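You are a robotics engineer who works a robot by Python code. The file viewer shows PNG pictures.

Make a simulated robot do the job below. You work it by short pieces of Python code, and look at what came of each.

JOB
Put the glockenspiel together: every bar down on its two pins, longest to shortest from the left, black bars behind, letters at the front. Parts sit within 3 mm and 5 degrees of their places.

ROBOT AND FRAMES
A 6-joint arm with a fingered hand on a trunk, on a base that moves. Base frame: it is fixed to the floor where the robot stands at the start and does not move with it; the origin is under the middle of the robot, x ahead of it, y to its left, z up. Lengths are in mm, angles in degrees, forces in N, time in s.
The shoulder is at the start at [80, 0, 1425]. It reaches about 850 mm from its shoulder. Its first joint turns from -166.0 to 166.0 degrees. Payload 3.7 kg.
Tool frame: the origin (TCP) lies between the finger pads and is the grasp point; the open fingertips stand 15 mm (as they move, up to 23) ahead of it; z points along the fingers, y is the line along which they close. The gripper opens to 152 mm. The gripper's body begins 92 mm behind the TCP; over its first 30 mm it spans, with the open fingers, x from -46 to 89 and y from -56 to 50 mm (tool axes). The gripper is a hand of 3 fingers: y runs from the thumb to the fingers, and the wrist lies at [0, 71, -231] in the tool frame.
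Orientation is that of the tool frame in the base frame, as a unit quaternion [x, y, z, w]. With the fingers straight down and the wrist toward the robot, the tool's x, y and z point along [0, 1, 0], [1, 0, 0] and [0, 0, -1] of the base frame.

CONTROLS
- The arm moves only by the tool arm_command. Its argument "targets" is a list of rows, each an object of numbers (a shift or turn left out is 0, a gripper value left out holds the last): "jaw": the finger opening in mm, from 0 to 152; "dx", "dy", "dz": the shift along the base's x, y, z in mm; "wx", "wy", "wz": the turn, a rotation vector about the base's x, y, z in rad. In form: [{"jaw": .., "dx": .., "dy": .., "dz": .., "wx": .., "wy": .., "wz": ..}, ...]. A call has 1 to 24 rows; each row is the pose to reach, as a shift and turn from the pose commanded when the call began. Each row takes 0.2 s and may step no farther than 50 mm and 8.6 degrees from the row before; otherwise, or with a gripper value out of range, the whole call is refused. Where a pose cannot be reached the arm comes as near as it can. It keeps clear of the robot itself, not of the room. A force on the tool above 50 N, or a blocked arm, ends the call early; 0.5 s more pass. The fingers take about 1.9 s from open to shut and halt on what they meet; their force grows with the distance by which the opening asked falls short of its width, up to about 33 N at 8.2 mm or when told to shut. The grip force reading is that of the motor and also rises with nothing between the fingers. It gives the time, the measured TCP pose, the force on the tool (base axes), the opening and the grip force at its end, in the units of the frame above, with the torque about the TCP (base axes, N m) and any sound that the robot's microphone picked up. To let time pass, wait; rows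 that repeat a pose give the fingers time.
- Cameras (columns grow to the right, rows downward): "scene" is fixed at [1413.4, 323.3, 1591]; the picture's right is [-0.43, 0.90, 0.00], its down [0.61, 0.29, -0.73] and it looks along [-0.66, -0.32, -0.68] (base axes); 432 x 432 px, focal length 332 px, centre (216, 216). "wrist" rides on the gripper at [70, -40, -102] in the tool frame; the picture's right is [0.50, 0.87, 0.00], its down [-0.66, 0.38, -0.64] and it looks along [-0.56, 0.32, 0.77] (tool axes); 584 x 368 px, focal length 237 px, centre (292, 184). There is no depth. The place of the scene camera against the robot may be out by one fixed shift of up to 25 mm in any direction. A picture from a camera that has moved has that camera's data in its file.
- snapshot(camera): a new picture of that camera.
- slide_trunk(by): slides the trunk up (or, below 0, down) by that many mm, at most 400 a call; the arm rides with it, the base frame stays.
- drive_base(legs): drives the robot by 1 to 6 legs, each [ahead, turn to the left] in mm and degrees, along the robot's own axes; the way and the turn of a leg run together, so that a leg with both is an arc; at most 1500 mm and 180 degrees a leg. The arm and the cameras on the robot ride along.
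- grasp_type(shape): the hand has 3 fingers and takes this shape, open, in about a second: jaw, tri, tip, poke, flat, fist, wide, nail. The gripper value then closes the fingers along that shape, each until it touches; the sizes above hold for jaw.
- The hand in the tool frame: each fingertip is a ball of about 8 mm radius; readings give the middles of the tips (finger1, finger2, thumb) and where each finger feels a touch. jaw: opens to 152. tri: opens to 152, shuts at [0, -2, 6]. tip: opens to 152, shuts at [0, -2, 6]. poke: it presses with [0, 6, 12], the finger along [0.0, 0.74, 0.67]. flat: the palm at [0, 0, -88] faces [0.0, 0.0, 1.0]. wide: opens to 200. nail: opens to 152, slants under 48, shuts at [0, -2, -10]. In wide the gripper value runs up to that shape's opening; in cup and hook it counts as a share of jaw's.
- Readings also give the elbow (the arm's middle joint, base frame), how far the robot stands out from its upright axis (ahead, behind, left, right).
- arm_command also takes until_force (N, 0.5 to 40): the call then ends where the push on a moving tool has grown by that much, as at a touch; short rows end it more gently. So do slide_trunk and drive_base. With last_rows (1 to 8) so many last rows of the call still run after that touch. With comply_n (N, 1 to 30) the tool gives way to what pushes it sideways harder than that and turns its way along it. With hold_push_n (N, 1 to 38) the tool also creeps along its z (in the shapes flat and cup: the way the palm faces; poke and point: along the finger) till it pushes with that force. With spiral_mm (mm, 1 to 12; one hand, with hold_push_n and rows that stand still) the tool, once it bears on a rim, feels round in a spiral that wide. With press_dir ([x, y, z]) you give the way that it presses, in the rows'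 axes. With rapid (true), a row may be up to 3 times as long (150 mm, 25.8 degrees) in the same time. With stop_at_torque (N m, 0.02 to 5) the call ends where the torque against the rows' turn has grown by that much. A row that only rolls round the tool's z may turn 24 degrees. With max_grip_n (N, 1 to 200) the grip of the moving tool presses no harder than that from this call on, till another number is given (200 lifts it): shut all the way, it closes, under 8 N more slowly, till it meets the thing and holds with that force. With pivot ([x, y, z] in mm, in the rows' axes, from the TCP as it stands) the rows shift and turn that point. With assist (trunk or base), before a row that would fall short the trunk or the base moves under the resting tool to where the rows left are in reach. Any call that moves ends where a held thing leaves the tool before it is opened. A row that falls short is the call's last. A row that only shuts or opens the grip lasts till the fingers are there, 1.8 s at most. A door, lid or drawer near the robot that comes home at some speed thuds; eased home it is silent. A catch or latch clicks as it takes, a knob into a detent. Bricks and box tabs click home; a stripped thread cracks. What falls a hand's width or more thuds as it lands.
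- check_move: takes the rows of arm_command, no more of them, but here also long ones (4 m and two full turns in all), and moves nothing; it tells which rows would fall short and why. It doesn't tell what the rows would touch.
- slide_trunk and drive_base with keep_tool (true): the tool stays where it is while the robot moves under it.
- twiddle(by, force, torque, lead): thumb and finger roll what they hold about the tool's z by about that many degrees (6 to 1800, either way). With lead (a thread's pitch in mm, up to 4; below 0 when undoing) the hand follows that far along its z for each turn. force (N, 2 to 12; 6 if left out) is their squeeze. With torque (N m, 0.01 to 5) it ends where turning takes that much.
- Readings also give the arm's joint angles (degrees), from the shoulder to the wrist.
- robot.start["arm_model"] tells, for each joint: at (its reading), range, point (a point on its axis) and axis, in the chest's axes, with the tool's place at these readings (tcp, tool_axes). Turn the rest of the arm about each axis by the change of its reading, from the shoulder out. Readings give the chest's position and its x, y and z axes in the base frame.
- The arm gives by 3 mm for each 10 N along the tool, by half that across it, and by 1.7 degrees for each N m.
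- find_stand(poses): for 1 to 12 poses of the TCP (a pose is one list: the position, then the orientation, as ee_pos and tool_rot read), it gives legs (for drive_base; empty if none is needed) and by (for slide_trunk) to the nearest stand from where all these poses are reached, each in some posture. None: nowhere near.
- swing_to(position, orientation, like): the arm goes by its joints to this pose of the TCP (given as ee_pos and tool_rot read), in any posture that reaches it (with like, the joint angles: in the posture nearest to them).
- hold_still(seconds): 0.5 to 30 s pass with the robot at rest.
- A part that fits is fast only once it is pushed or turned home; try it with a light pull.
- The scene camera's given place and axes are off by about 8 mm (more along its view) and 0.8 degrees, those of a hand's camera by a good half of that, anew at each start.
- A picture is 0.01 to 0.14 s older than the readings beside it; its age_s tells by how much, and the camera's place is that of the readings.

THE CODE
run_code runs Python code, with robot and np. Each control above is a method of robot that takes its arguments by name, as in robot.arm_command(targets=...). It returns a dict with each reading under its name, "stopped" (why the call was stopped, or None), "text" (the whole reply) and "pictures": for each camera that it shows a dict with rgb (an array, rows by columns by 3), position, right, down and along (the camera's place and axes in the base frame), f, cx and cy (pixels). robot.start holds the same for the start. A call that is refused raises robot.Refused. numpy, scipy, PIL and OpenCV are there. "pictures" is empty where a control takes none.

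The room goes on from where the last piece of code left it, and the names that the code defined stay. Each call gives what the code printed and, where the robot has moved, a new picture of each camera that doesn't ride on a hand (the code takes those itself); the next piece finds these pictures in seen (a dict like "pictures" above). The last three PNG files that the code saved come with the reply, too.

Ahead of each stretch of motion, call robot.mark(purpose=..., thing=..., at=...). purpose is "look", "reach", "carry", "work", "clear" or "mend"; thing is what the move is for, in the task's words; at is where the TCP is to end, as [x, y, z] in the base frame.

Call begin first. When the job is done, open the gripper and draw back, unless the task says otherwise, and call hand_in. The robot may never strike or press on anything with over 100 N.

Request:
begin()

```text
The code runs in /workdir/runs/start0.
clock: 0.0
ee_pos: [417.7, 430.0, 1066.4]
tool_rot: [0.707, 0.707, 0.001, 0.0]
ft_force: [0.0, -0.3, 0.4]
wrist_torque: [-0.02, -0.05, 0.02]
gripper_width: 152.2
grip_force: 0.1
shape: jaw
fingertips: [[72.5, 42.6, 5.6], [-73.1, 42.1, 5.4], [0.3, -84.4, 6.8]]
joint angles: [-46.3, 69.6, 0.0, 19.0, 30.9, -115.2, 53.0]
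elbow: [307.8, 240.2, 1340.4]
trunk travel left (down, up): [-786.0, 54.0]
robot x, y, heading: [0.1, 2.1, 0.2]
stands out: [551.0, 268.0, 525.0, 304.0]
chest position: [0.5, 0.1, 1424.7]
chest axes: [[1.0, 0.0, 0.0], [0.0, 1.0, -0.0002], [0.0, 0.0002, 1.0]]
at 0 s; pictures: scene
```

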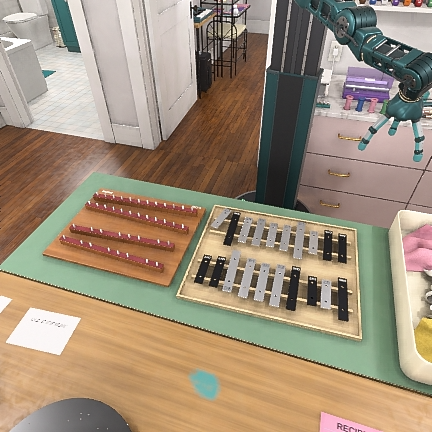

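```python
from PIL import Image
import cv2, json
print({k:v for k,v in robot.start.items() if k not in ('pictures',)})
s=robot.snapshot(camera='scene')
print(s.keys()); 
p=s['pictures']['scene']
print({k:v for k,v in p.items() if k!='rgb'})
def up(rgb,box,k,name):
    im=Image.fromarray(rgb).crop(box); im=im.resize((im.width*k,im.height*k),Image.LANCZOS); im.save(name)
up(p['rgb'],(30,170,220,310),6,'a.png')
up(p['rgb'],(170,190,380,350),6,'b.png')
w=robot.snapshot(camera='wrist')['pictures']['wrist']
print({k:v for k,v in w.items() if k!='rgb'})
up(w['rgb'],(0,0,584,368),2,'c.png')
```

```text
{'stopped': None, 'text': 'clock: 0.0\nee_pos: [417.7, 430.0, 1066.4]\ntool_rot: [0.707, 0.707, 0.001, 0.0]\nft_force: [0.0, -0.3, 0.4]\nwrist_torque: [-0.02, -0.05, 0.02]\ngripper_width: 152.2\ngrip_force: 0.1\nshape: jaw\nfingertips: [[72.5, 42.6, 5.6], [-73.1, 42.1, 5.4], [0.3, -84.4, 6.8]]\njoint angles: [-46.3, 69.6, 0.0, 19.0, 30.9, -115.2, 53.0]\nelbow: [307.8, 240.2, 1340.4]\ntrunk travel left (down, up): [-786.0, 54.0]\nrobot x, y, heading: [0.1, 2.1, 0.2]\nstands out: [551.0, 268.0, 525.0, 304.0]\nchest position: [0.5, 0.1, 1424.7]\nchest axes: [[1.0, 0.0, 0.0], [0.0, 1.0, -0.0002], [0.0, 0.0002, 1.0]]', 'clock': 0.0, 'ee_pos': [417.7, 430.0, 1066.4], 'tool_rot': [0.707, 0.707, 0.001, 0.0], 'ft_force': [0.0, -0.3, 0.4], 'wrist_torque': [-0.02, -0.05, 0.02], 'gripper_width': 152.2, 'grip_force': 0.1, 'shape': 'jaw', 'fingertips': [[72.5, 42.6, 5.6], [-73.1, 42.1, 5.4], [0.3, -84.4, 6.8]], 'joint angles': [-46.3, 69.6, 0.0, 19.0, 30.9, -115.2, 53.0], 'elbow': [307.8, 240.2, 1340.4], 'trunk travel left (down, up)': [-786.0, 54.0], 'robot x, y, heading': [0.1, 2.1, 0.2], 'stands out': [551.0, 268.0, 525.0, 304.0], 'chest position': [0.5, 0.1, 1424.7], 'chest axes': [[1.0, 0.0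, 0.0], [0.0, 1.0, -0.0002], [0.0, 0.0002, 1.0]], 'arm_model': {'at': [-46.34, 69.59, 0.0, 19.04, 30.92, -115.17, 53.05], 'range': [[-164.0, 164.0], [-66.0, 124.0], [0.0, 0.0], [2.0, 147.0], [-164.0, 164.0], [-115.0, 55.0], [-172.0, 172.0]], 'point': [[80.0, -0.2, 98.3], [80.0, -0.2, 0.1], [146.2, 69.2, -35.6], [309.2, 240.0, -86.1], [366.5, 300.0, -123.1], [489.3, 428.7, -127.3], [444.3, 428.7, -181.0]], 'axis': [[0.0, 0.0002, -1.0], [0.7234, -0.6904, -0.0001], [0.0, 0.0, 0.0], [0.7234, -0.6904, -0.0001], [0.6902, 0.7232, -0.0237], [0.6122, -0.6011, -0.5137], [-0.6427, 0.0002, -0.7661]], 'slides': [False, False, False, False, False, False, False], 'tcp': [418.6, 428.8, -357.9], 'tool_axes': [[0.0, 1.0, 0.0002], [1.0, 0.0, 0.0001], [0.0001, 0.0002, -1.0]]}}
dict_keys(['stopped', 'text', 'taken', 'pictures'])
{'position': array([1413.4,  323.3, 1591. ]), 'right': array([-0.4316,  0.902 ,  0.    ]), 'down': array([ 0.6146,  0.2941, -0.7319]), 'along': array([-0.6602, -0.3159, -0.6814]), 'f': 331.6, 'cx': 216.0, 'cy': 216.0, 'age_s': 0.022}
{'position': array([ 378.6,  498.4, 1169.3]), 'right': array([ 8.657e-01,  5.005e-01, -5.000e-04]), 'down': array([ 0.3832, -0.6622,  0.6439]), 'along': array([ 0.3219, -0.5576, -0.7651]), 'f': 237.2, 'cx': 292.0, 'cy': 184.0, 'age_s': 0.02}
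at 0 s; pictures: a.png, b.png, c.png
```

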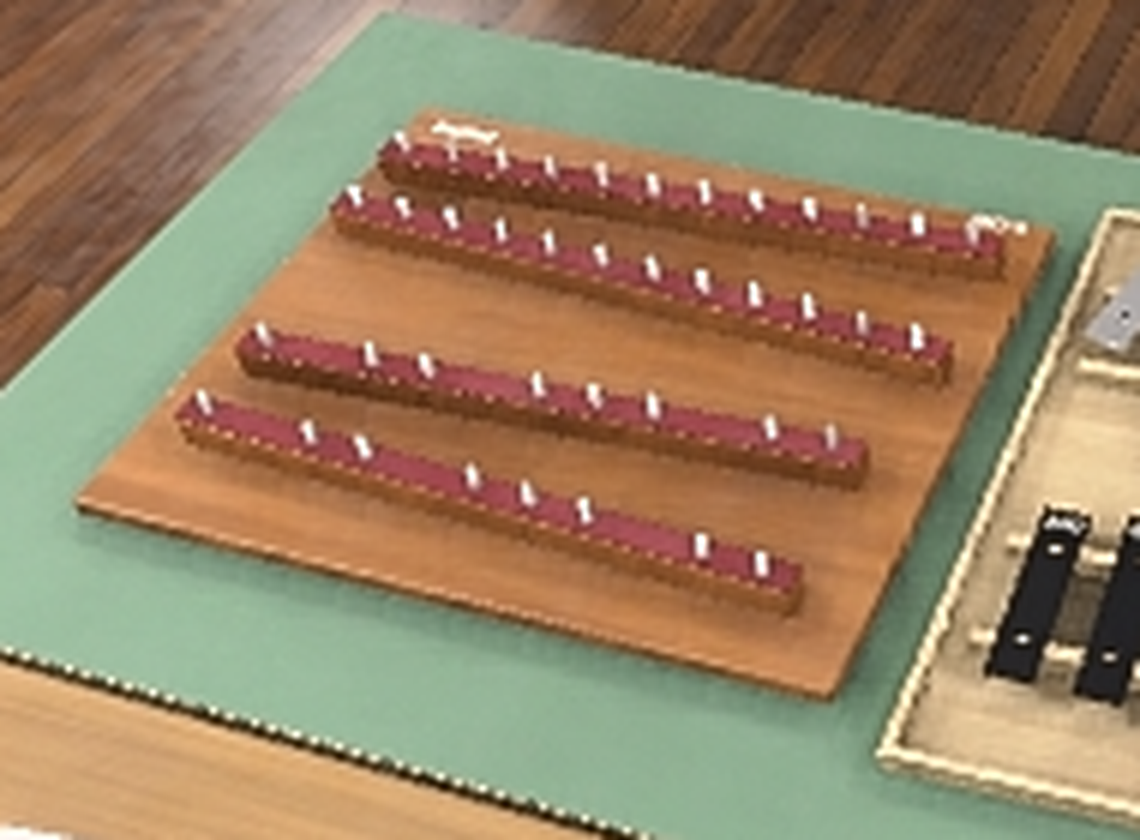

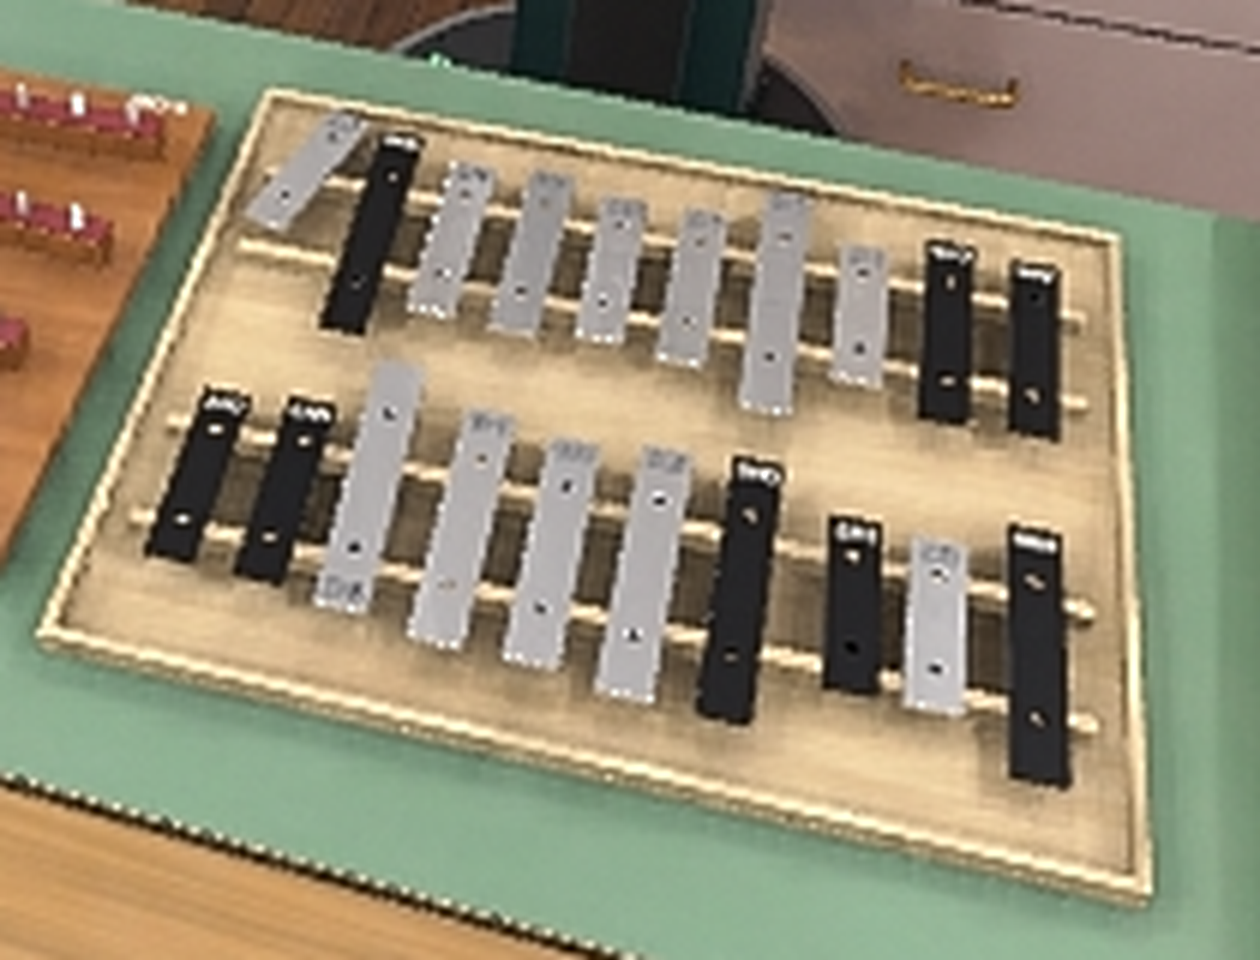

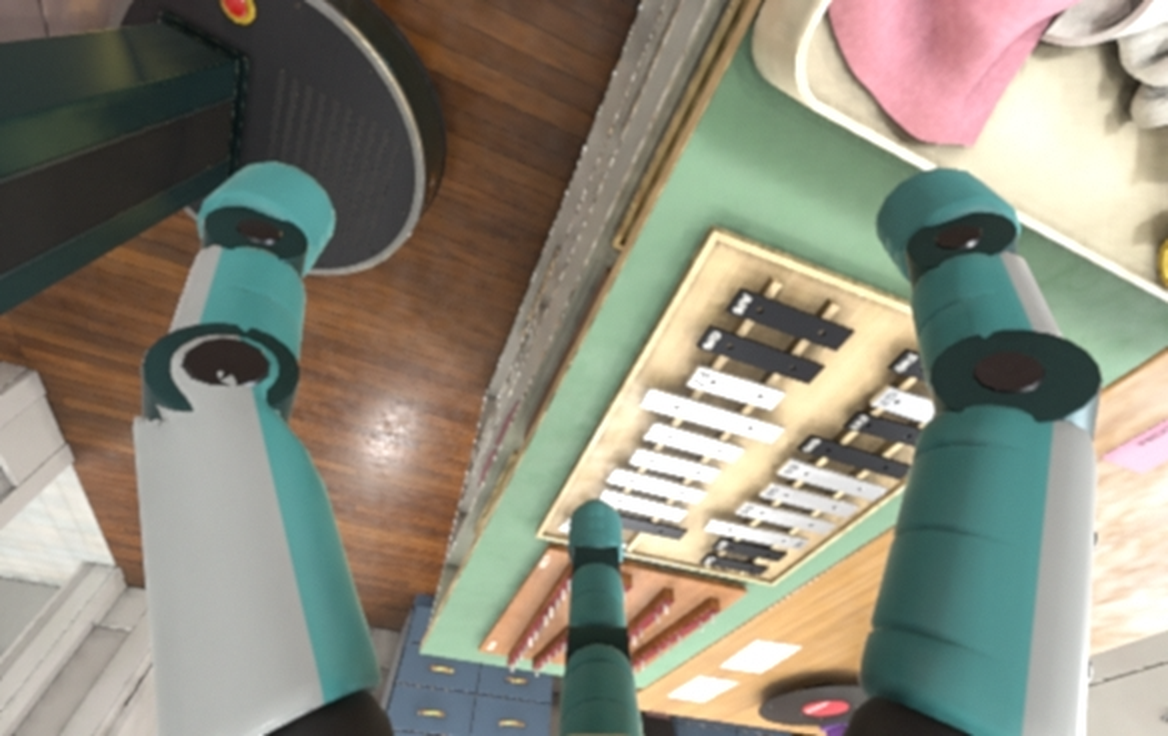

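```python
from scipy.spatial.transform import Rotation as Rot
def ray(p,u,v):
    d=p['along']+p['right']*(u-p['cx'])/p['f']+p['down']*(v-p['cy'])/p['f']; return d/np.linalg.norm(d)
def onz(p,u,v,z):
    d=ray(p,u,v); return p['position']+d*(z-p['position'][2])/d[2]
def proj(p,X):
    X=np.asarray(X,float)-p['position']; zz=X@p['along']
    return np.stack([p['cx']+p['f']*(X@p['right'])/zz,p['cy']+p['f']*(X@p['down'])/zz],-1)
def tri(obs):
    A=np.zeros((3,3));b=np.zeros(3)
    for q,u,v in obs:
        d=ray(q,u,v);M=np.eye(3)-np.outer(d,d);A+=M;b+=M@q['position']
    X=np.linalg.solve(A,b)
    return X,[round(float(np.linalg.norm(np.cross(X-q['position'],ray(q,u,v)))),1) for q,u,v in obs]
S0=p;W0=w
for a,b in [((356.7,229.2),(358,115)),((215,205.3),(269,268.5)),((176.7,295.3),(385,291.5))]:
    print(tri([(S0,*a),(W0,*b)]))
# average several scene pictures against the grain
acc=np.mean([robot.snapshot(camera='scene')['pictures']['scene']['rgb'].astype(float) for i in range(6)],0)
S0=dict(S0);S0['rgb']=acc.round().astype(np.uint8)
def ortho(p,z,x0,x1,y0,y1,k,name=None,grid=0):
    # picture as seen from the robot: up = +x, left = +y
    xs=x1-(np.arange(int((x1-x0)*k))+.5)/k; ys=y1-(np.arange(int((y1-y0)*k))+.5)/k
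    Y,X=np.meshgrid(ys,xs); P=np.stack([X,Y,np.full_like(X,z)],-1); uv=proj(p,P)-.5
    im=cv2.remap(p['rgb'],uv[...,0].astype(np.float32),uv[...,1].astype(np.float32),cv2.INTER_CUBIC)
    if grid:
        for x in range(int(np.ceil(x0/grid)*grid),int(x1)+1,grid):
            r=int((x1-x)*k); cv2.line(im,(0,r),(12,r),(255,0,0),1); cv2.putText(im,str(x),(14,r+4),0,.4,(255,0,0),1)
        for y in range(int(np.ceil(y0/grid)*grid),int(y1)+1,grid):
            c=int((y1-y)*k); cv2.line(im,(c,0),(c,12),(255,0,0),1); cv2.putText(im,str(y),(c-12,24),0,.4,(255,0,0),1)
    if name: Image.fromarray(im).save(name)
    return im
```

```text
(array([538.49885857, 412.59059618, 830.14805846]), [5.4, 5.4])
(array([622.90619664, -57.05291763, 820.46730918]), [4.2, 4.2])
(array([997.52138483,   6.74297984, 818.74324919]), [1.3, 1.3])
at 0 s; pictures: none, as the robot has not moved
```

```python
ortho(S0,820,450,1150,-600,600,1.2,'a.png',50);
ortho(W0,820,450,1150,-600,600,1.2,'b.png',50);
```

```text
at 0 s; pictures: a.png, b.png
```

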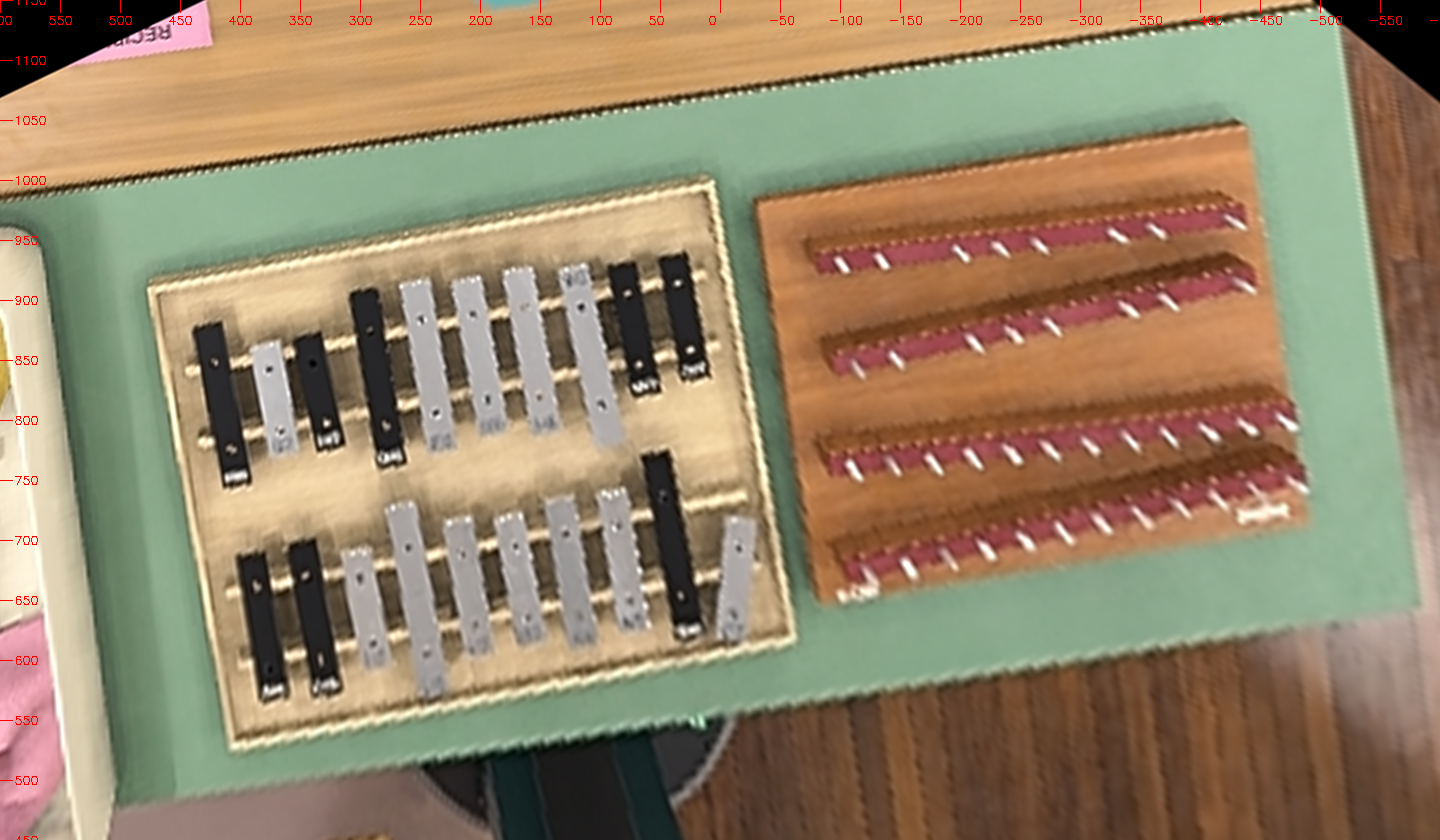

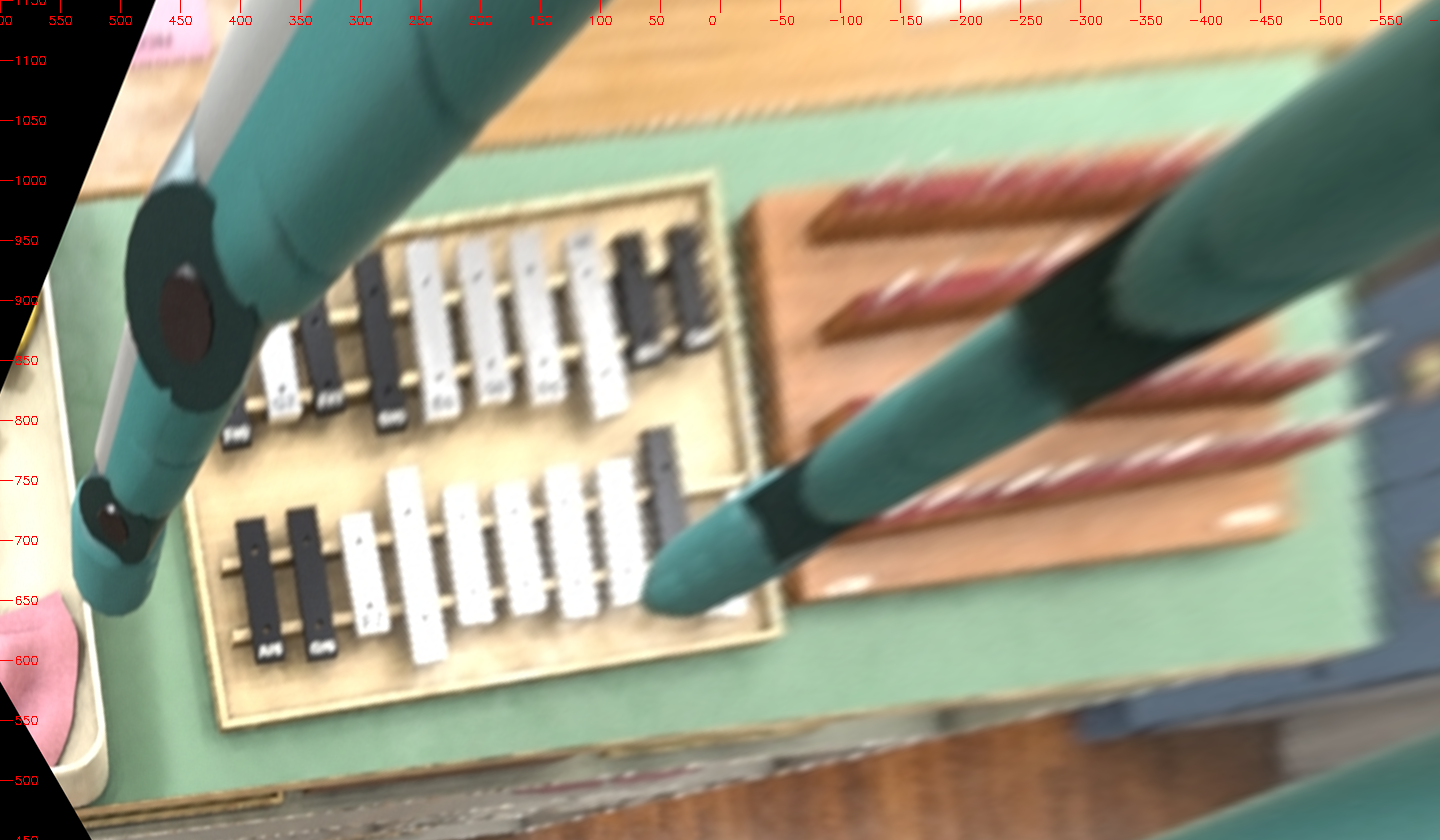

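```python
for uv in [(320,0),(280,95),(245,190),(220,295)]: print('floor line',onz(W0,*uv,0).round(0))
for uv in [(368,0),(310,125),(270,208),(212,322)]: print('desk edge',onz(W0,*uv,810).round(0))
for z in (200,300,350):
    print(z,[np.linalg.norm(onz(W0,*uv,z)[:2]).round(0) for uv in [(160,137),(185,132),(205,115),(213,85),(205,45),(180,15)]])
AM=robot.start['arm_model']
Q0=np.array(AM['at']);PT=np.array(AM['point']);AX=np.array(AM['axis']);RG=np.array(AM['range'])
def fk(q):
    R=np.eye(3);t=np.zeros(3);pts=[]
    for i in range(7):
        pts.append(R@PT[i]+t)
        if i==2: continue
        Ri=Rot.from_rotvec(AX[i]/np.linalg.norm(AX[i])*np.radians(q[i]-Q0[i])).as_matrix()
        t=t+R@(PT[i]-Ri@PT[i]);R=R@Ri
    return R@np.array(AM['tcp'])+t,R@np.array(AM['tool_axes']).T,np.array(pts)
print(fk(Q0)); print(fk(np.zeros(7)))
import inspect
print([m for m in dir(robot) if not m.startswith('_')])
up(W0['rgb'],(160,0,400,368),4,'a.png')
up(S0['rgb'],(250,0,432,230),5,'b.png')
```

```text
floor line [496. 512.   0.]
floor line [535. 110.  -0.]
floor line [ 629. -553.    0.]
floor line [  980. -2073.     0.]
desk edge [464. 531. 810.]
desk edge [492. 361. 810.]
desk edge [523. 154. 810.]
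desk edge [ 611. -525.  810.]
200 [np.float64(294.0), np.float64(283.0), np.float64(276.0), np.float64(272.0), np.float64(276.0), np.float64(261.0)]
300 [np.float64(240.0), np.float64(259.0), np.float64(281.0), np.float64(298.0), np.float64(312.0), np.float64(296.0)]
350 [np.float64(220.0), np.float64(253.0), np.float64(288.0), np.float64(313.0), np.float64(330.0), np.float64(314.0)]
(array([ 418.6,  428.8, -357.9]), array([[ 0.e+00,  1.e+00,  1.e-04],
       [ 1.e+00,  0.e+00,  2.e-04],
       [ 2.e-04,  1.e-04, -1.e+00]]), array([[ 8.000e+01, -2.000e-01,  9.830e+01],
       [ 8.000e+01, -2.000e-01,  1.000e-01],
       [ 1.462e+02,  6.920e+01, -3.560e+01],
       [ 3.092e+02,  2.400e+02, -8.610e+01],
       [ 3.665e+02,  3.000e+02, -1.231e+02],
       [ 4.893e+02,  4.287e+02, -1.273e+02],
       [ 4.443e+02,  4.287e+02, -1.810e+02]]))
(array([ 1.73960774e+02, -7.34407595e-04, -8.24986007e+02]), array([[-1.52005603e-04,  7.66005435e-01,  6.42834097e-01],
       [ 9.99999997e-01,  1.71029723e-05,  2.16105452e-04],
       [ 1.54556432e-04,  6.42834102e-01, -7.66005435e-01]]), array([[ 8.00000000e+01, -2.00000000e-01,  9.83000000e+01],
       [ 7.99857915e+01, -1.93919015e-01,  1.00001216e-01],
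       [ 7.99595526e+01, -1.56236604e-01, -1.02239082e+02],
       [ 1.14930644e+02, -1.18244736e-01, -3.41130085e+02],
       [ 7.99126957e+01, -1.33431489e-01, -4.24951521e+02],
       [ 7.99285778e+01, -7.80672835e-02, -6.02887370e+02],
       [ 7.99449674e+01, -1.03143572e-01, -6.72949408e+02]]))
['Refused', 'start']
at 0 s; pictures: a.png, b.png
```

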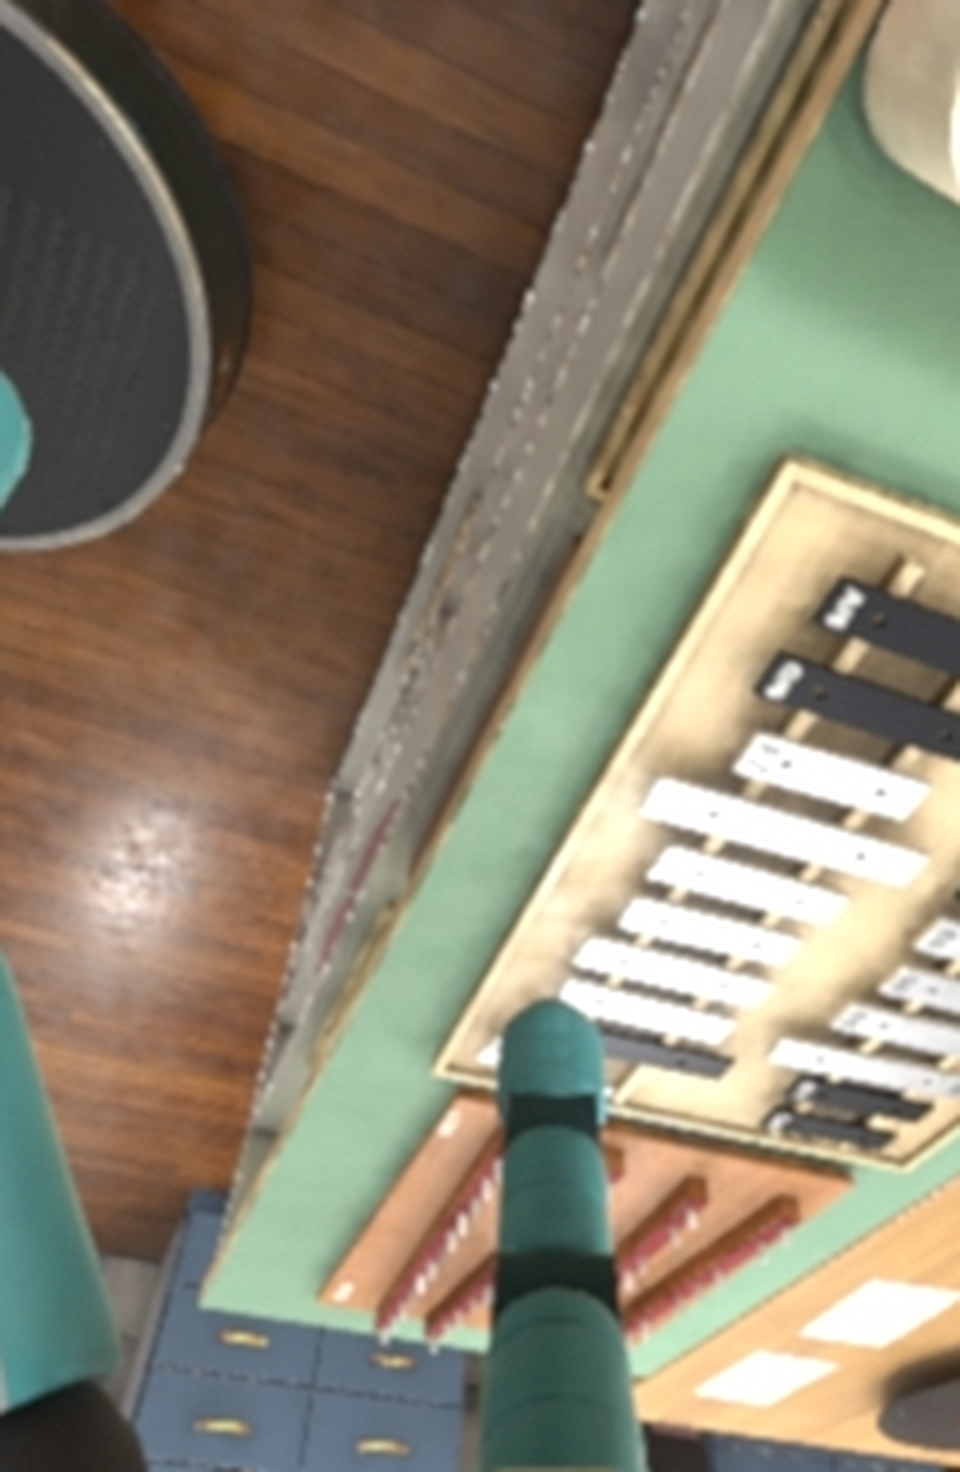

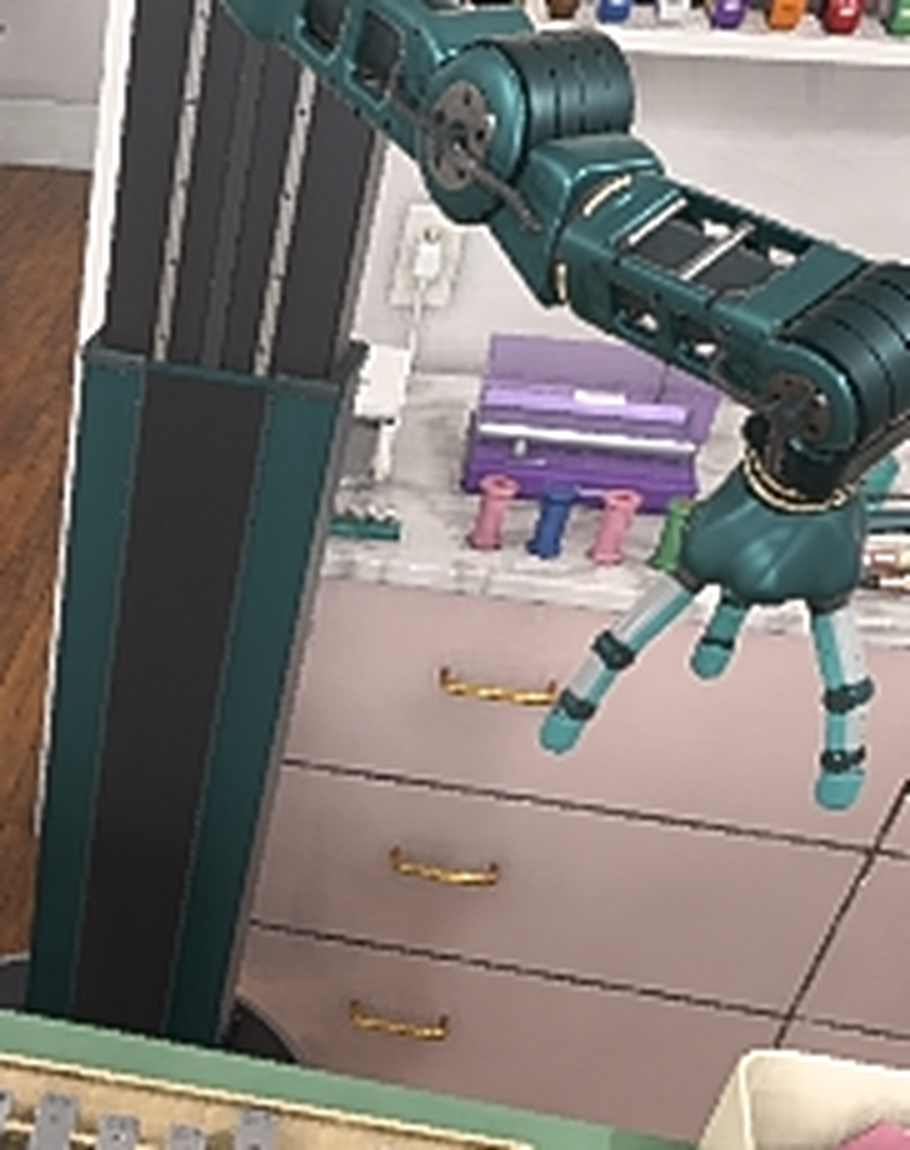

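```python
from scipy.optimize import least_squares
TH=np.radians(9.0); U=np.array([np.cos(TH),np.sin(TH),0]); V=np.array([-np.sin(TH),np.cos(TH),0])
def Rtool(az):  # azimuth (deg) of tool y in base frame, z down
    a=np.radians(az); y=np.array([np.cos(a),np.sin(a),0]); z=np.array([0,0,-1.]); return np.stack([np.cross(y,z),y,z],1)
WR=np.array([0,70.7,-230.6])
L1=np.hypot(34.93,341.2);L2=np.hypot(35,261.76);A1=np.degrees(np.arctan2(34.93,341.2));A2=np.degrees(np.arctan2(35,261.76))
def ik(P,R,base=(0,0,0),hs=1425):
    Rb=Rot.from_euler('z',base[2],degrees=True).as_matrix()
    Pl=Rb.T@(np.array(P)-np.array([base[0],base[1],hs]));Rl=Rb.T@R
    wv=Pl+Rl@WR-np.array([80,0,0]); d=np.linalg.norm(wv)
    if d>L1+L2: return None,d,None
    q=np.zeros(7);q[0]=-np.degrees(np.arctan2(wv[1],wv[0]))
    el=np.degrees(np.arctan2(np.hypot(*wv[:2]),-wv[2]))
    a=np.degrees(np.arccos((L1**2+d*d-L2**2)/(2*L1*d)));b=180-np.degrees(np.arccos((L1**2+L2**2-d*d)/(2*L1*L2)))
    q[1]=el-a-A1;q[3]=b+A1+A2
    best=None
    for s in ([0,-60,0],[40,-90,60],[-40,-90,-60]):
        def f(x):
            q[4:]=x; return Rot.from_matrix(fk(q)[1]@Rl.T).as_rotvec()
        r=least_squares(f,s); x=(r.x+180)%360-180
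        if r.cost<1e-8 and x[1]<0: best=x;break
    if best is None: return None,d,None
    q[4:]=best; e=fk(q)[2][3]
    return q.copy(),d,Rb@e+np.array([base[0],base[1],hs])
print(ik([417.7,430,1066.4],Rtool(0)))
# rough bar centres from the scene picture
bp={'n':[(1035,350),(947,333),(860,315),(776,303),(692,288),(610,270),(532,255),(452,240),(373,233),(308,170)],
    'f':[(1037,655),(937,623),(854,603),(740,590),(645,572),(551,553),(463,527),(370,485),(285,488),(198,473)]}
SRC={}
for r in bp:
    for i,(a,b) in enumerate(bp[r]):
        X=onz(S0,170+a/6,190+b/6,835); SRC[r+str(i)]=X; print(r,i,X.round(0),(X@U).round(0),(X@V).round(0))
DST={'w0':((918+972)/2,(350+245)/2),'w11':((355+402)/2,(205+150)/2),'b0':((832+762)/2,(450+577)/2),'b7':((265+205)/2,(345+412)/2)}
for k,(a,b) in DST.items():
    X=onz(S0,30+a/6,170+b/6,845);DST[k]=X;print(k,X.round(0),(X@U).round(0),(X@V).round(0))
```

```text
(array([ -46.47580526,   70.19285855,    0.        ,   17.55792682,
         30.76932411, -114.35598585,   52.68903014]), np.float64(606.691486671768), array([ 309.24233196,  241.1866164 , 1342.39814977]))
n 0 [645. 380. 835.] 697.0 275.0
n 1 [653. 338. 835.] 698.0 232.0
n 2 [660. 295. 835.] 698.0 188.0
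n 3 [670. 254. 835.] 701.0 146.0
n 4 [678. 212. 835.] 703.0 103.0
n 5 [684. 169. 835.] 702.0 60.0
n 6 [692. 128. 835.] 703.0 18.0
n 7 [700.  86. 835.] 705.0 -25.0
n 8 [713.  46. 835.] 711.0 -66.0
n 9 [684.  -6. 835.] 674.0 -113.0
f 0 [827. 413. 835.] 881.0 279.0
f 1 [829. 370. 835.] 877.0 236.0
f 2 [835. 334. 835.] 877.0 200.0
f 3 [850. 286. 835.] 884.0 150.0
f 4 [859. 244. 835.] 887.0 107.0
f 5 [868. 202. 835.] 889.0 64.0
f 6 [872. 160. 835.] 886.0 22.0
f 7 [868. 112. 835.] 875.0 -26.0
f 8 [887.  76. 835.] 888.0 -64.0
f 9 [897.  35. 835.] 891.0 -106.0
w0 [746. -99. 845.] 722.0 -215.0
w11 [ 800. -445.  845.] 720.0 -565.0
b0 [911. -90. 845.] 886.0 -231.0
b7 [ 960. -403.  845.] 885.0 -548.0
at 0 s; pictures: none, as the robot has not moved
```

```python
pts={'n0':SRC['n0'],'n5':SRC['n5'],'n9':SRC['n9'],'f0':SRC['f0'],'f1':SRC['f1'],'f2':SRC['f2'],'f3':SRC['f3'],'f9':SRC['f9'],**DST}
for psi,v0,hs in [(-150,-170,1180),(-150,-170,1250),(90,-90,1250),(-90,-220,1250)]:
    b=U*240+V*v0; print('psi',psi,'v0',v0,'hs',hs)
    for k,X in pts.items():
        q,d,e=ik(X-U*15,Rtool(9+psi),(b[0],b[1],9),hs)
        print('  ',k,round(d),None if q is None else (q.round(0).tolist(),'elbow u',round(e@U),'z',round(e[2])))
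```

```text
psi -150 v0 -170 hs 1180
   n0 521 ([-54.0, 45.0, 0.0, 76.0, -15.0, -83.0, -160.0], 'elbow u', 477, 'z', 962)
   n5 380 ([-32.0, 24.0, 0.0, 117.0, -2.0, -101.0, -178.0], 'elbow u', 465, 'z', 883)
   n9 301 ([-4.0, 14.0, 0.0, 136.0, 17.0, -112.0, 166.0], 'elbow u', 436, 'z', 857)
   f0 648 None
   f1 618 None
   f2 596 ([-35.0, 64.0, 0.0, 35.0, -4.0, -59.0, -174.0], 'elbow u', 584, 'z', 1060)
   f3 576 ([-30.0, 57.0, 0.0, 50.0, -0.0, -67.0, -180.0], 'elbow u', 583, 'z', 1022)
   f9 509 ([-3.0, 43.0, 0.0, 80.0, 17.0, -86.0, 158.0], 'elbow u', 577, 'z', 953)
   w0 351 ([14.0, 22.0, 0.0, 124.0, 29.0, -112.0, 155.0], 'elbow u', 476, 'z', 877)
   w11 549 ([53.0, 51.0, 0.0, 65.0, 41.0, -105.0, 112.0], 'elbow u', 493, 'z', 993)
   b0 510 ([11.0, 44.0, 0.0, 80.0, 25.0, -91.0, 147.0], 'elbow u', 577, 'z', 959)
   b7 649 None
psi -150 v0 -170 hs 1250
   n0 540 ([-54.0, 41.0, 0.0, 68.0, -16.0, -72.0, -156.0], 'elbow u', 467, 'z', 1014)
   n5 407 ([-32.0, 17.0, 0.0, 110.0, -2.0, -87.0, -178.0], 'elbow u', 433, 'z', 934)
   n9 334 ([-4.0, 5.0, 0.0, 128.0, 16.0, -96.0, 161.0], 'elbow u', 383, 'z', 913)
   f0 663 None
   f1 634 None
   f2 614 None
   f3 594 ([-30.0, 56.0, 0.0, 37.0, -0.0, -53.0, -180.0], 'elbow u', 581, 'z', 1087)
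   f9 529 ([-3.0, 38.0, 0.0, 73.0, 17.0, -75.0, 154.0], 'elbow u', 559, 'z', 1004)
   w0 378 ([14.0, 14.0, 0.0, 118.0, 27.0, -99.0, 148.0], 'elbow u', 433, 'z', 927)
   w11 566 ([53.0, 48.0, 0.0, 56.0, 40.0, -96.0, 104.0], 'elbow u', 486, 'z', 1047)
   b0 529 ([11.0, 39.0, 0.0, 73.0, 25.0, -81.0, 142.0], 'elbow u', 559, 'z', 1009)
   b7 663 None
psi 90 v0 -90 hs 1250
   n0 595 ([-50.0, 56.0, 0.0, 36.0, -29.0, -122.0, -49.0], 'elbow u', 514, 'z', 1090)
   n5 467 ([-31.0, 27.0, 0.0, 94.0, -48.0, -133.0, -89.0], 'elbow u', 479, 'z', 962)
   n9 389 ([-8.0, 14.0, 0.0, 115.0, -50.0, -124.0, -113.0], 'elbow u', 436, 'z', 928)
   f0 725 None
   f1 696 None
   f2 676 None
   f3 657 None
   f9 589 ([-6.0, 53.0, 0.0, 42.0, -40.0, -98.0, -89.0], 'elbow u', 614, 'z', 1075)
   w0 427 ([8.0, 22.0, 0.0, 105.0, -44.0, -113.0, -121.0], 'elbow u', 478, 'z', 947)
   w11 585 ([46.0, 53.0, 0.0, 45.0, -28.0, -69.0, -133.0], 'elbow u', 523, 'z', 1074)
   b0 582 ([7.0, 52.0, 0.0, 47.0, -40.0, -92.0, -101.0], 'elbow u', 609, 'z', 1069)
   b7 695 None
psi -90 v0 -220 hs 1250
   n0 587 ([-50.0, 53.0, 0.0, 43.0, 27.0, -66.0, 135.0], 'elbow u', 510, 'z', 1073)
   n5 461 ([-30.0, 26.0, 0.0, 95.0, 34.0, -97.0, 132.0], 'elbow u', 478, 'z', 959)
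   n9 388 ([-6.0, 14.0, 0.0, 115.0, 45.0, -116.0, 121.0], 'elbow u', 435, 'z', 927)
   f0 718 None
   f1 690 None
   f2 670 None
   f3 652 None
   f9 588 ([-4.0, 53.0, 0.0, 43.0, 40.0, -92.0, 97.0], 'elbow u', 613, 'z', 1073)
   w0 429 ([10.0, 22.0, 0.0, 104.0, 49.0, -123.0, 110.0], 'elbow u', 479, 'z', 947)
   w11 593 ([47.0, 56.0, 0.0, 38.0, 31.0, -122.0, 53.0], 'elbow u', 526, 'z', 1090)
   b0 584 ([8.0, 53.0, 0.0, 46.0, 41.0, -102.0, 89.0], 'elbow u', 610, 'z', 1072)
   b7 701 None
at 0 s; pictures: none, as the robot has not moved
```

```python
def overlay(p,curves,box,k,name):
    im=np.array(Image.fromarray(p['rgb']).crop(box).resize(((box[2]-box[0])*k,(box[3]-box[1])*k),Image.LANCZOS))
    for C,col in curves:
        C=np.atleast_2d(C); ok=(C-p['position'])@p['along']>1
        for u,v in proj(p,C[ok]): cv2.circle(im,(int(round(((u-box[0])*k-.5)*16)),int(round(((v-box[1])*k-.5)*16))),20,col,-1,cv2.LINE_AA,4)
    if name: Image.fromarray(im).save(name)
    return im
t=np.radians(np.arange(0,360,4))
circ=lambda r,z:np.stack([r*np.cos(t),r*np.sin(t),z+0*t],1)
cs=[(circ(268,20),(255,0,0)),(circ(268,200),(0,255,0)),(circ(268,300),(0,128,255)),(circ(304,20),(255,255,0))]
overlay(S0,cs,(200,150,350,250),7,'a.png');overlay(W0,cs,(0,0,300,200),4,'b.png');
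```

```text
at 0 s; pictures: a.png, b.png
```

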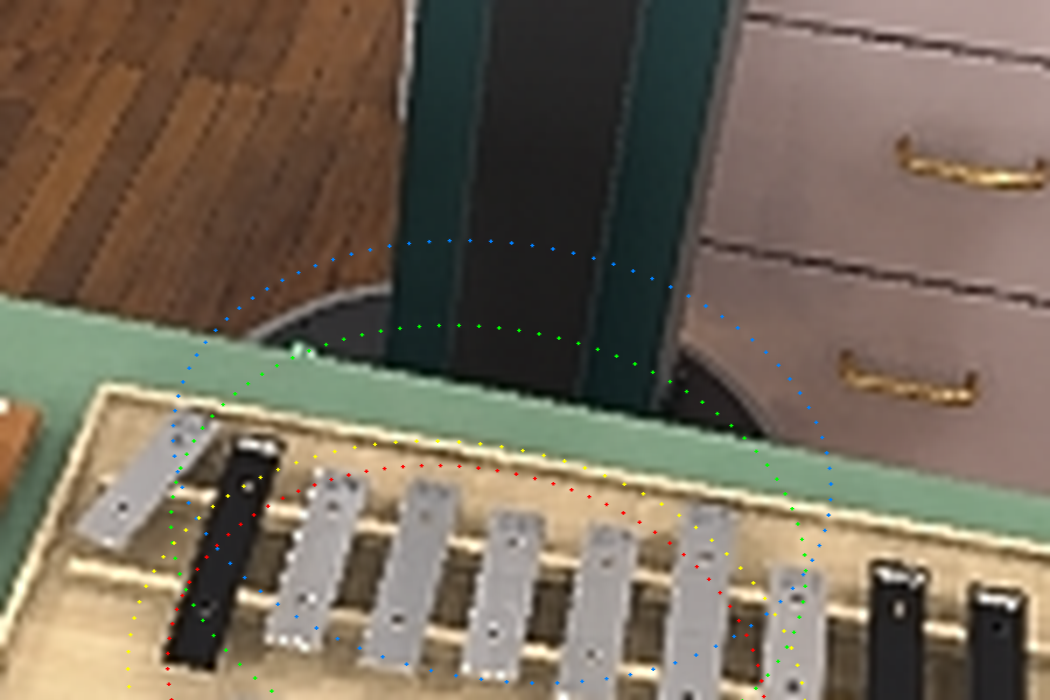

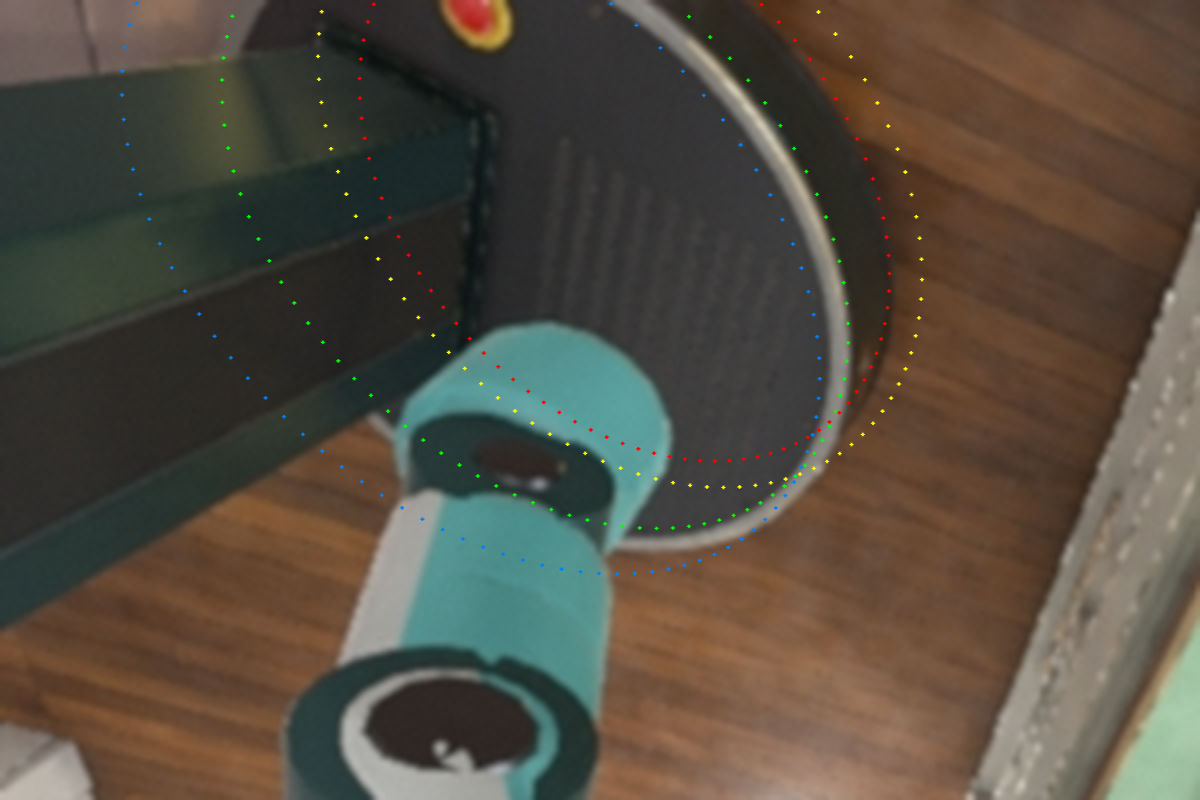

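```python
def ikf(P,R,base,hs):
    # fast closed form
    c,s=np.cos(np.radians(base[2])),np.sin(np.radians(base[2]));Rb=np.array([[c,-s,0],[s,c,0],[0,0,1]])
    Pl=Rb.T@(np.array(P)-np.array([base[0],base[1],hs]));Rl=Rb.T@R
    wv=Pl+Rl@WR-np.array([80,0,0]); d=np.linalg.norm(wv)
    if d>L1+L2: return None,d,None
    az=np.arctan2(wv[1],wv[0]);el=np.degrees(np.arctan2(np.hypot(*wv[:2]),-wv[2]))
    a=np.degrees(np.arccos((L1**2+d*d-L2**2)/(2*L1*d)));b=180-np.degrees(np.arccos((L1**2+L2**2-d*d)/(2*L1*L2)))
    q1=el-a-A1;q3=b+A1+A2;f=np.radians(q1+q3)
    rad=np.array([np.cos(az),np.sin(az),0]);lat=np.array([-np.sin(az),np.cos(az),0]);Z=np.array([0,0,1.])
    F=rad*np.sin(f)-Z*np.cos(f);N=rad*np.cos(f)+Z*np.sin(f)
    a7=Rl@np.array([0,-0.6428,0.766])
    q5=-np.degrees(np.arccos(np.clip(a7@F,-1,1)));q4=np.degrees(np.arctan2(a7@lat,-a7@N))
    k=np.cross(a7,F);k/=np.linalg.norm(k);x=Rl[:,0]
    q6=np.degrees(np.arctan2(np.cross(-k,x)@a7,-k@x))
    e=np.array([80,0,0])+L1*(rad*np.sin(np.radians(el-a))-Z*np.cos(np.radians(el-a)))
    return np.array([-np.degrees(az),q1,0,q3,q4,q5,q6]),d,Rb@e+np.array([base[0],base[1],hs])
b=U*240-V*170
for k in ('n0','w11'): print(ikf(pts[k],Rtool(-141),(b[0],b[1],9),1250)[0].round(0),ik(pts[k],Rtool(-141),(b[0],b[1],9),1250)[0].round(0))
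def okp(P,psi,base,hs,dmax=598):
    sg=None
    for dz in (0,35):
        q,d,e=ikf(P+[0,0,dz],Rtool(9+psi),base,hs)
        if q is None or d>dmax or q[5]<-112 or abs(q[6])>167 or q[3]>140 or (e[2]<925 and e@U>440): return None
    return np.sign(q[6])
names=['C6','D6','E6','F6','G6','A6','B6','C7','D7','E7','F7','G7','C#6','D#6','F#6','G#6','A#6','C#7','D#7','F#7']
srck=dict(zip(names,['n3','f7','f4','f6','f5','n6','n7','n4','n5','n9','n2','f1','n1','n8','f0','f3','n0','f8','f9','f2']))
slot=dict(zip(names,list(range(12))+[.5,1.5,3.5,4.5,5.5,7.5,8.5,10.5]))
def dst(n): return U*(886 if '#' in n else 721)+V*(-215-31.8*slot[n])+[0,0,850]
cs=np.arange(-450,200,10)
def win(n,psi,h,HS):
    out=[]
    for c in cs:
        b=U*250+V*c;base=(b[0],b[1],9+h)
        s1={okp(SRC[srck[n]]-U*15,psi,base,hs) for hs in HS}-{None}
        s2={okp(dst(n)-U*15,psi+(180 if n=='D6' else 0),base,hs) for hs in HS}-{None}
        if (s1&s2) or (n=='D6' and s1 and s2): out.append(c)
    return (int(min(out)),int(max(out))) if out else None
for HS in ([1130,1180,1230,1280,1330,1380,1430],[1220]):
  print(HS)
  for n in names: print(n,{psi:win(n,psi,0,HS) for psi in (-150,-90,90,150)})
```

```text
[ -52.   43.    0.   65.  -15.  -70. -157.] [ -52.   43.    0.   65.  -15.  -70. -157.]
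[ 52.  50.   0.  51.  40. -93. 104.] [ 52.  50.   0.  51.  40. -93. 104.]
[1130, 1180, 1230, 1280, 1330, 1380, 1430]
C6 {-150: (20, 190), -90: (-400, 20), 90: (-90, 190), 150: (-330, -80)}
D6 {-150: (-30, 140), -90: (-360, 70), 90: (-130, -20), 150: None}
E6 {-150: (-90, 190), -90: (-200, -50), 90: (-10, 190), 150: (-200, -150)}
F6 {-150: (-180, 160), -90: (-290, -80), 90: (-100, 190), 150: (-290, -180)}
G6 {-150: (-130, 120), -90: (-240, -110), 90: (-50, 190), 150: (-240, -210)}
A6 {-150: (-110, 90), -90: (-450, -140), 90: (-220, 150), 150: (-450, -240)}
B6 {-150: (-150, 60), -90: (-450, -170), 90: (-260, 120), 150: (-450, -270)}
C7 {-150: (-30, 30), -90: (-440, -210), 90: (-130, 90), 150: (-370, -300)}
D7 {-150: (-70, 0), -90: (-450, -240), 90: (-180, 60), 150: (-420, -340)}
E7 {-150: (-230, -40), -90: (-450, -270), 90: (-200, 30), 150: (-450, -370)}
F7 {-150: None, -90: (-340, -300), 90: (-50, -20), 150: None}
G7 {-150: None, -90: None, 90: None, 150: None}
C#6 {-150: None, -90: (-310, -150), 90: (-10, 20), 150: (-250, -30)}
D#6 {-150: (-200, 50), -90: (-450, -180), 90: (-290, 50), 150: (-450, -60)}
F#6 {-150: None, -90: None, 90: None, 150: None}
G#6 {-150: (-50, -40), -90: None, 90: None, 150: (-160, -160)}
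A#6 {-150: None, -90: None, 90: None, 150: (-200, -190)}
C#7 {-150: (-260, -140), -90: (-370, -370), 90: (-180, -140), 150: (-370, -250)}
D#7 {-150: (-300, -170), -90: (-410, -400), 90: (-210, -170), 150: (-410, -280)}
F#7 {-150: None, -90: None, 90: None, 150: None}
[1220]
C6 {-150: None, -90: None, 90: None, 150: None}
D6 {-150: None, -90: None, 90: None, 150: None}
E6 {-150: (40, 170), -90: None, 90: (-20, 190), 150: None}
F6 {-150: (10, 140), -90: None, 90: (10, 190), 150: None}
G6 {-150: (-20, 110), -90: None, 90: (-60, 170), 150: None}
A6 {-150: None, -90: None, 90: None, 150: None}
B6 {-150: None, -90: None, 90: None, 150: None}
C7 {-150: None, -90: None, 90: None, 150: None}
D7 {-150: None, -90: None, 90: None, 150: None}
E7 {-150: (-170, -150), -90: None, 90: None, 150: None}
F7 {-150: None, -90: None, 90: None, 150: None}
G7 {-150: None, -90: None, 90: None, 150: None}
C#6 {-150: None, -90: (-290, -260), 90: None, 150: (-230, -110)}
D#6 {-150: None, -90: (-450, -300), 90: None, 150: (-450, -370)}
F#6 {-150: None, -90: None, 90: None, 150: None}
G#6 {-150: None, -90: None, 90: None, 150: None}
A#6 {-150: None, -90: None, 90: None, 150: None}
C#7 {-150: (-220, -170), -90: None, 90: (-190, -190), 150: (-340, -300)}
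D#7 {-150: (-270, -200), -90: None, 90: (-220, -210), 150: (-380, -330)}
F#7 {-150: None, -90: None, 90: None, 150: None}
at 0 s; pictures: none, as the robot has not moved
```

```python
def win1(P,psi,h,hs,ub=252):
    out=[c for c in np.arange(-700,500,10) if (okp(P,psi,(*(U*ub+V*c)[:2],9+h),hs) or 0)>0]
    return (int(min(out)),int(max(out)),len(out)) if out else None
for hs in (1180,1210,1240,1270):
    print(hs,{k:win1(U*u+[0,0,z],-150,-90,hs) for k,u,z in [('near src',700-10,835),('far src',885-10,835),('white',721-10,850),('black',886-10,850)]})
for hs in (1210,1240):
  for u in (690,875):
    for dv in (-300,-150,0,150):
        q,d,e=ikf(U*u+V*dv+[0,0,840],Rtool(-141),(*(U*252+V*80)[:2],-81),hs)
        print(hs,u,dv,round(d),None if q is None else (q.round(0).tolist(),round(e@U),round(e[2])))
```

```text
1180 {'near src': (300, 490, 20), 'far src': (-120, 210, 34), 'white': (240, 470, 24), 'black': (-130, 220, 36)}
1210 {'near src': (-20, 480, 51), 'far src': (-100, 190, 30), 'white': (-20, 470, 50), 'black': (-110, 200, 32)}
1240 {'near src': (-30, 470, 51), 'far src': (-60, 150, 22), 'white': (-30, 460, 50), 'black': (-70, 160, 24)}
1270 {'near src': (-40, 460, 51), 'far src': (30, 60, 4), 'white': (-40, 440, 49), 'black': (-20, 110, 14)}
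1210 690 -300 523 ([-48.0, 42.0, 0.0, 75.0, 38.0, -100.0, 121.0], 443, 982)
1210 690 -150 442 ([-64.0, 29.0, 0.0, 101.0, 33.0, -103.0, 139.0], 429, 929)
1210 690 0 403 ([-85.0, 23.0, 0.0, 111.0, 22.0, -100.0, 155.0], 419, 911)
1210 690 150 418 ([-107.0, 26.0, 0.0, 108.0, 8.0, -94.0, 170.0], 423, 917)
1210 875 -300 669 None
1210 875 -150 608 None
1210 875 0 580 ([-86.0, 55.0, 0.0, 48.0, 22.0, -70.0, 145.0], 552, 1044)
1210 875 150 590 ([-102.0, 59.0, 0.0, 41.0, 13.0, -62.0, 159.0], 555, 1062)
1240 690 -300 532 ([-48.0, 41.0, 0.0, 72.0, 38.0, -96.0, 118.0], 438, 1004)
1240 690 -150 453 ([-64.0, 27.0, 0.0, 98.0, 33.0, -98.0, 136.0], 418, 951)
1240 690 0 415 ([-85.0, 21.0, 0.0, 108.0, 22.0, -94.0, 153.0], 404, 933)
1240 690 150 429 ([-107.0, 23.0, 0.0, 105.0, 8.0, -88.0, 170.0], 410, 939)
1240 875 -300 676 None
1240 875 -150 615 None
1240 875 0 588 ([-86.0, 55.0, 0.0, 43.0, 23.0, -64.0, 143.0], 550, 1072)
1240 875 150 598 ([-102.0, 59.0, 0.0, 34.0, 14.0, -55.0, 157.0], 556, 1094)
at 0 s; pictures: none, as the robot has not moved
```

```python
import pickle,time
PICS=[]
def snap(tag,r,n=3):
    ps=[robot.snapshot(camera='wrist')['pictures']['wrist'] for i in range(n)]
    q=dict(ps[-1]);q['rgb']=np.mean([x['rgb'].astype(float) for x in ps],0).round().astype(np.uint8)
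    q.update(tag=tag,ee=np.array(r['ee_pos']),quat=np.array(r['tool_rot']),tips=np.array(r['fingertips']),q=np.array(r['joint angles']),base=np.array(r['robot x, y, heading']),chest=np.array(r['chest position']))
    PICS.append(q);return q
W0=dict(W0);r=robot.start
W0.update(tag='start',ee=np.array(r['ee_pos']),quat=np.array(r['tool_rot']),tips=np.array(r['fingertips']),q=np.array(r['joint angles']),base=np.array(r['robot x, y, heading']),chest=np.array(r['chest position']));PICS.append(W0)
robot.mark(purpose='reach',thing='first white bar in the tray',at=[690,85,840])
r=robot.drive_base(legs=[[252,0]]);print(r['text'])
a=snap('tray0',r);up(a['rgb'],(0,0,584,368),2,'a.png')
ortho(a,835,550,1000,-60,460,2.4,'b.png',50);
```

```text
clock: 2.4
ee_pos: [673.1, 427.7, 1067.7]
tool_rot: [0.708, 0.706, 0.001, 0.0]
ft_force: [-0.2, 0.7, 0.8]
wrist_torque: [0.01, -0.02, 0.04]
gripper_width: 152.2
grip_force: 0.1
shape: jaw
fingertips: [[72.5, 42.6, 5.6], [-73.1, 42.1, 5.4], [0.3, -84.4, 6.8]]
joint angles: [-46.3, 69.6, 0.0, 19.0, 30.9, -115.2, 53.0]
elbow: [561.9, 240.7, 1339.0]
trunk travel left (down, up): [-786.0, 54.0]
robot x, y, heading: [252.5, -2.9, -0.0]
stands out: [551.0, 268.0, 525.0, 304.0]
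chest position: [253.5, 0.2, 1425.0]
chest axes: [[1.0, -0.0013, -0.0002], [0.0013, 1.0, -0.0002], [0.0002, 0.0002, 1.0]]
at 2 s; pictures: scene, a.png, b.png
```

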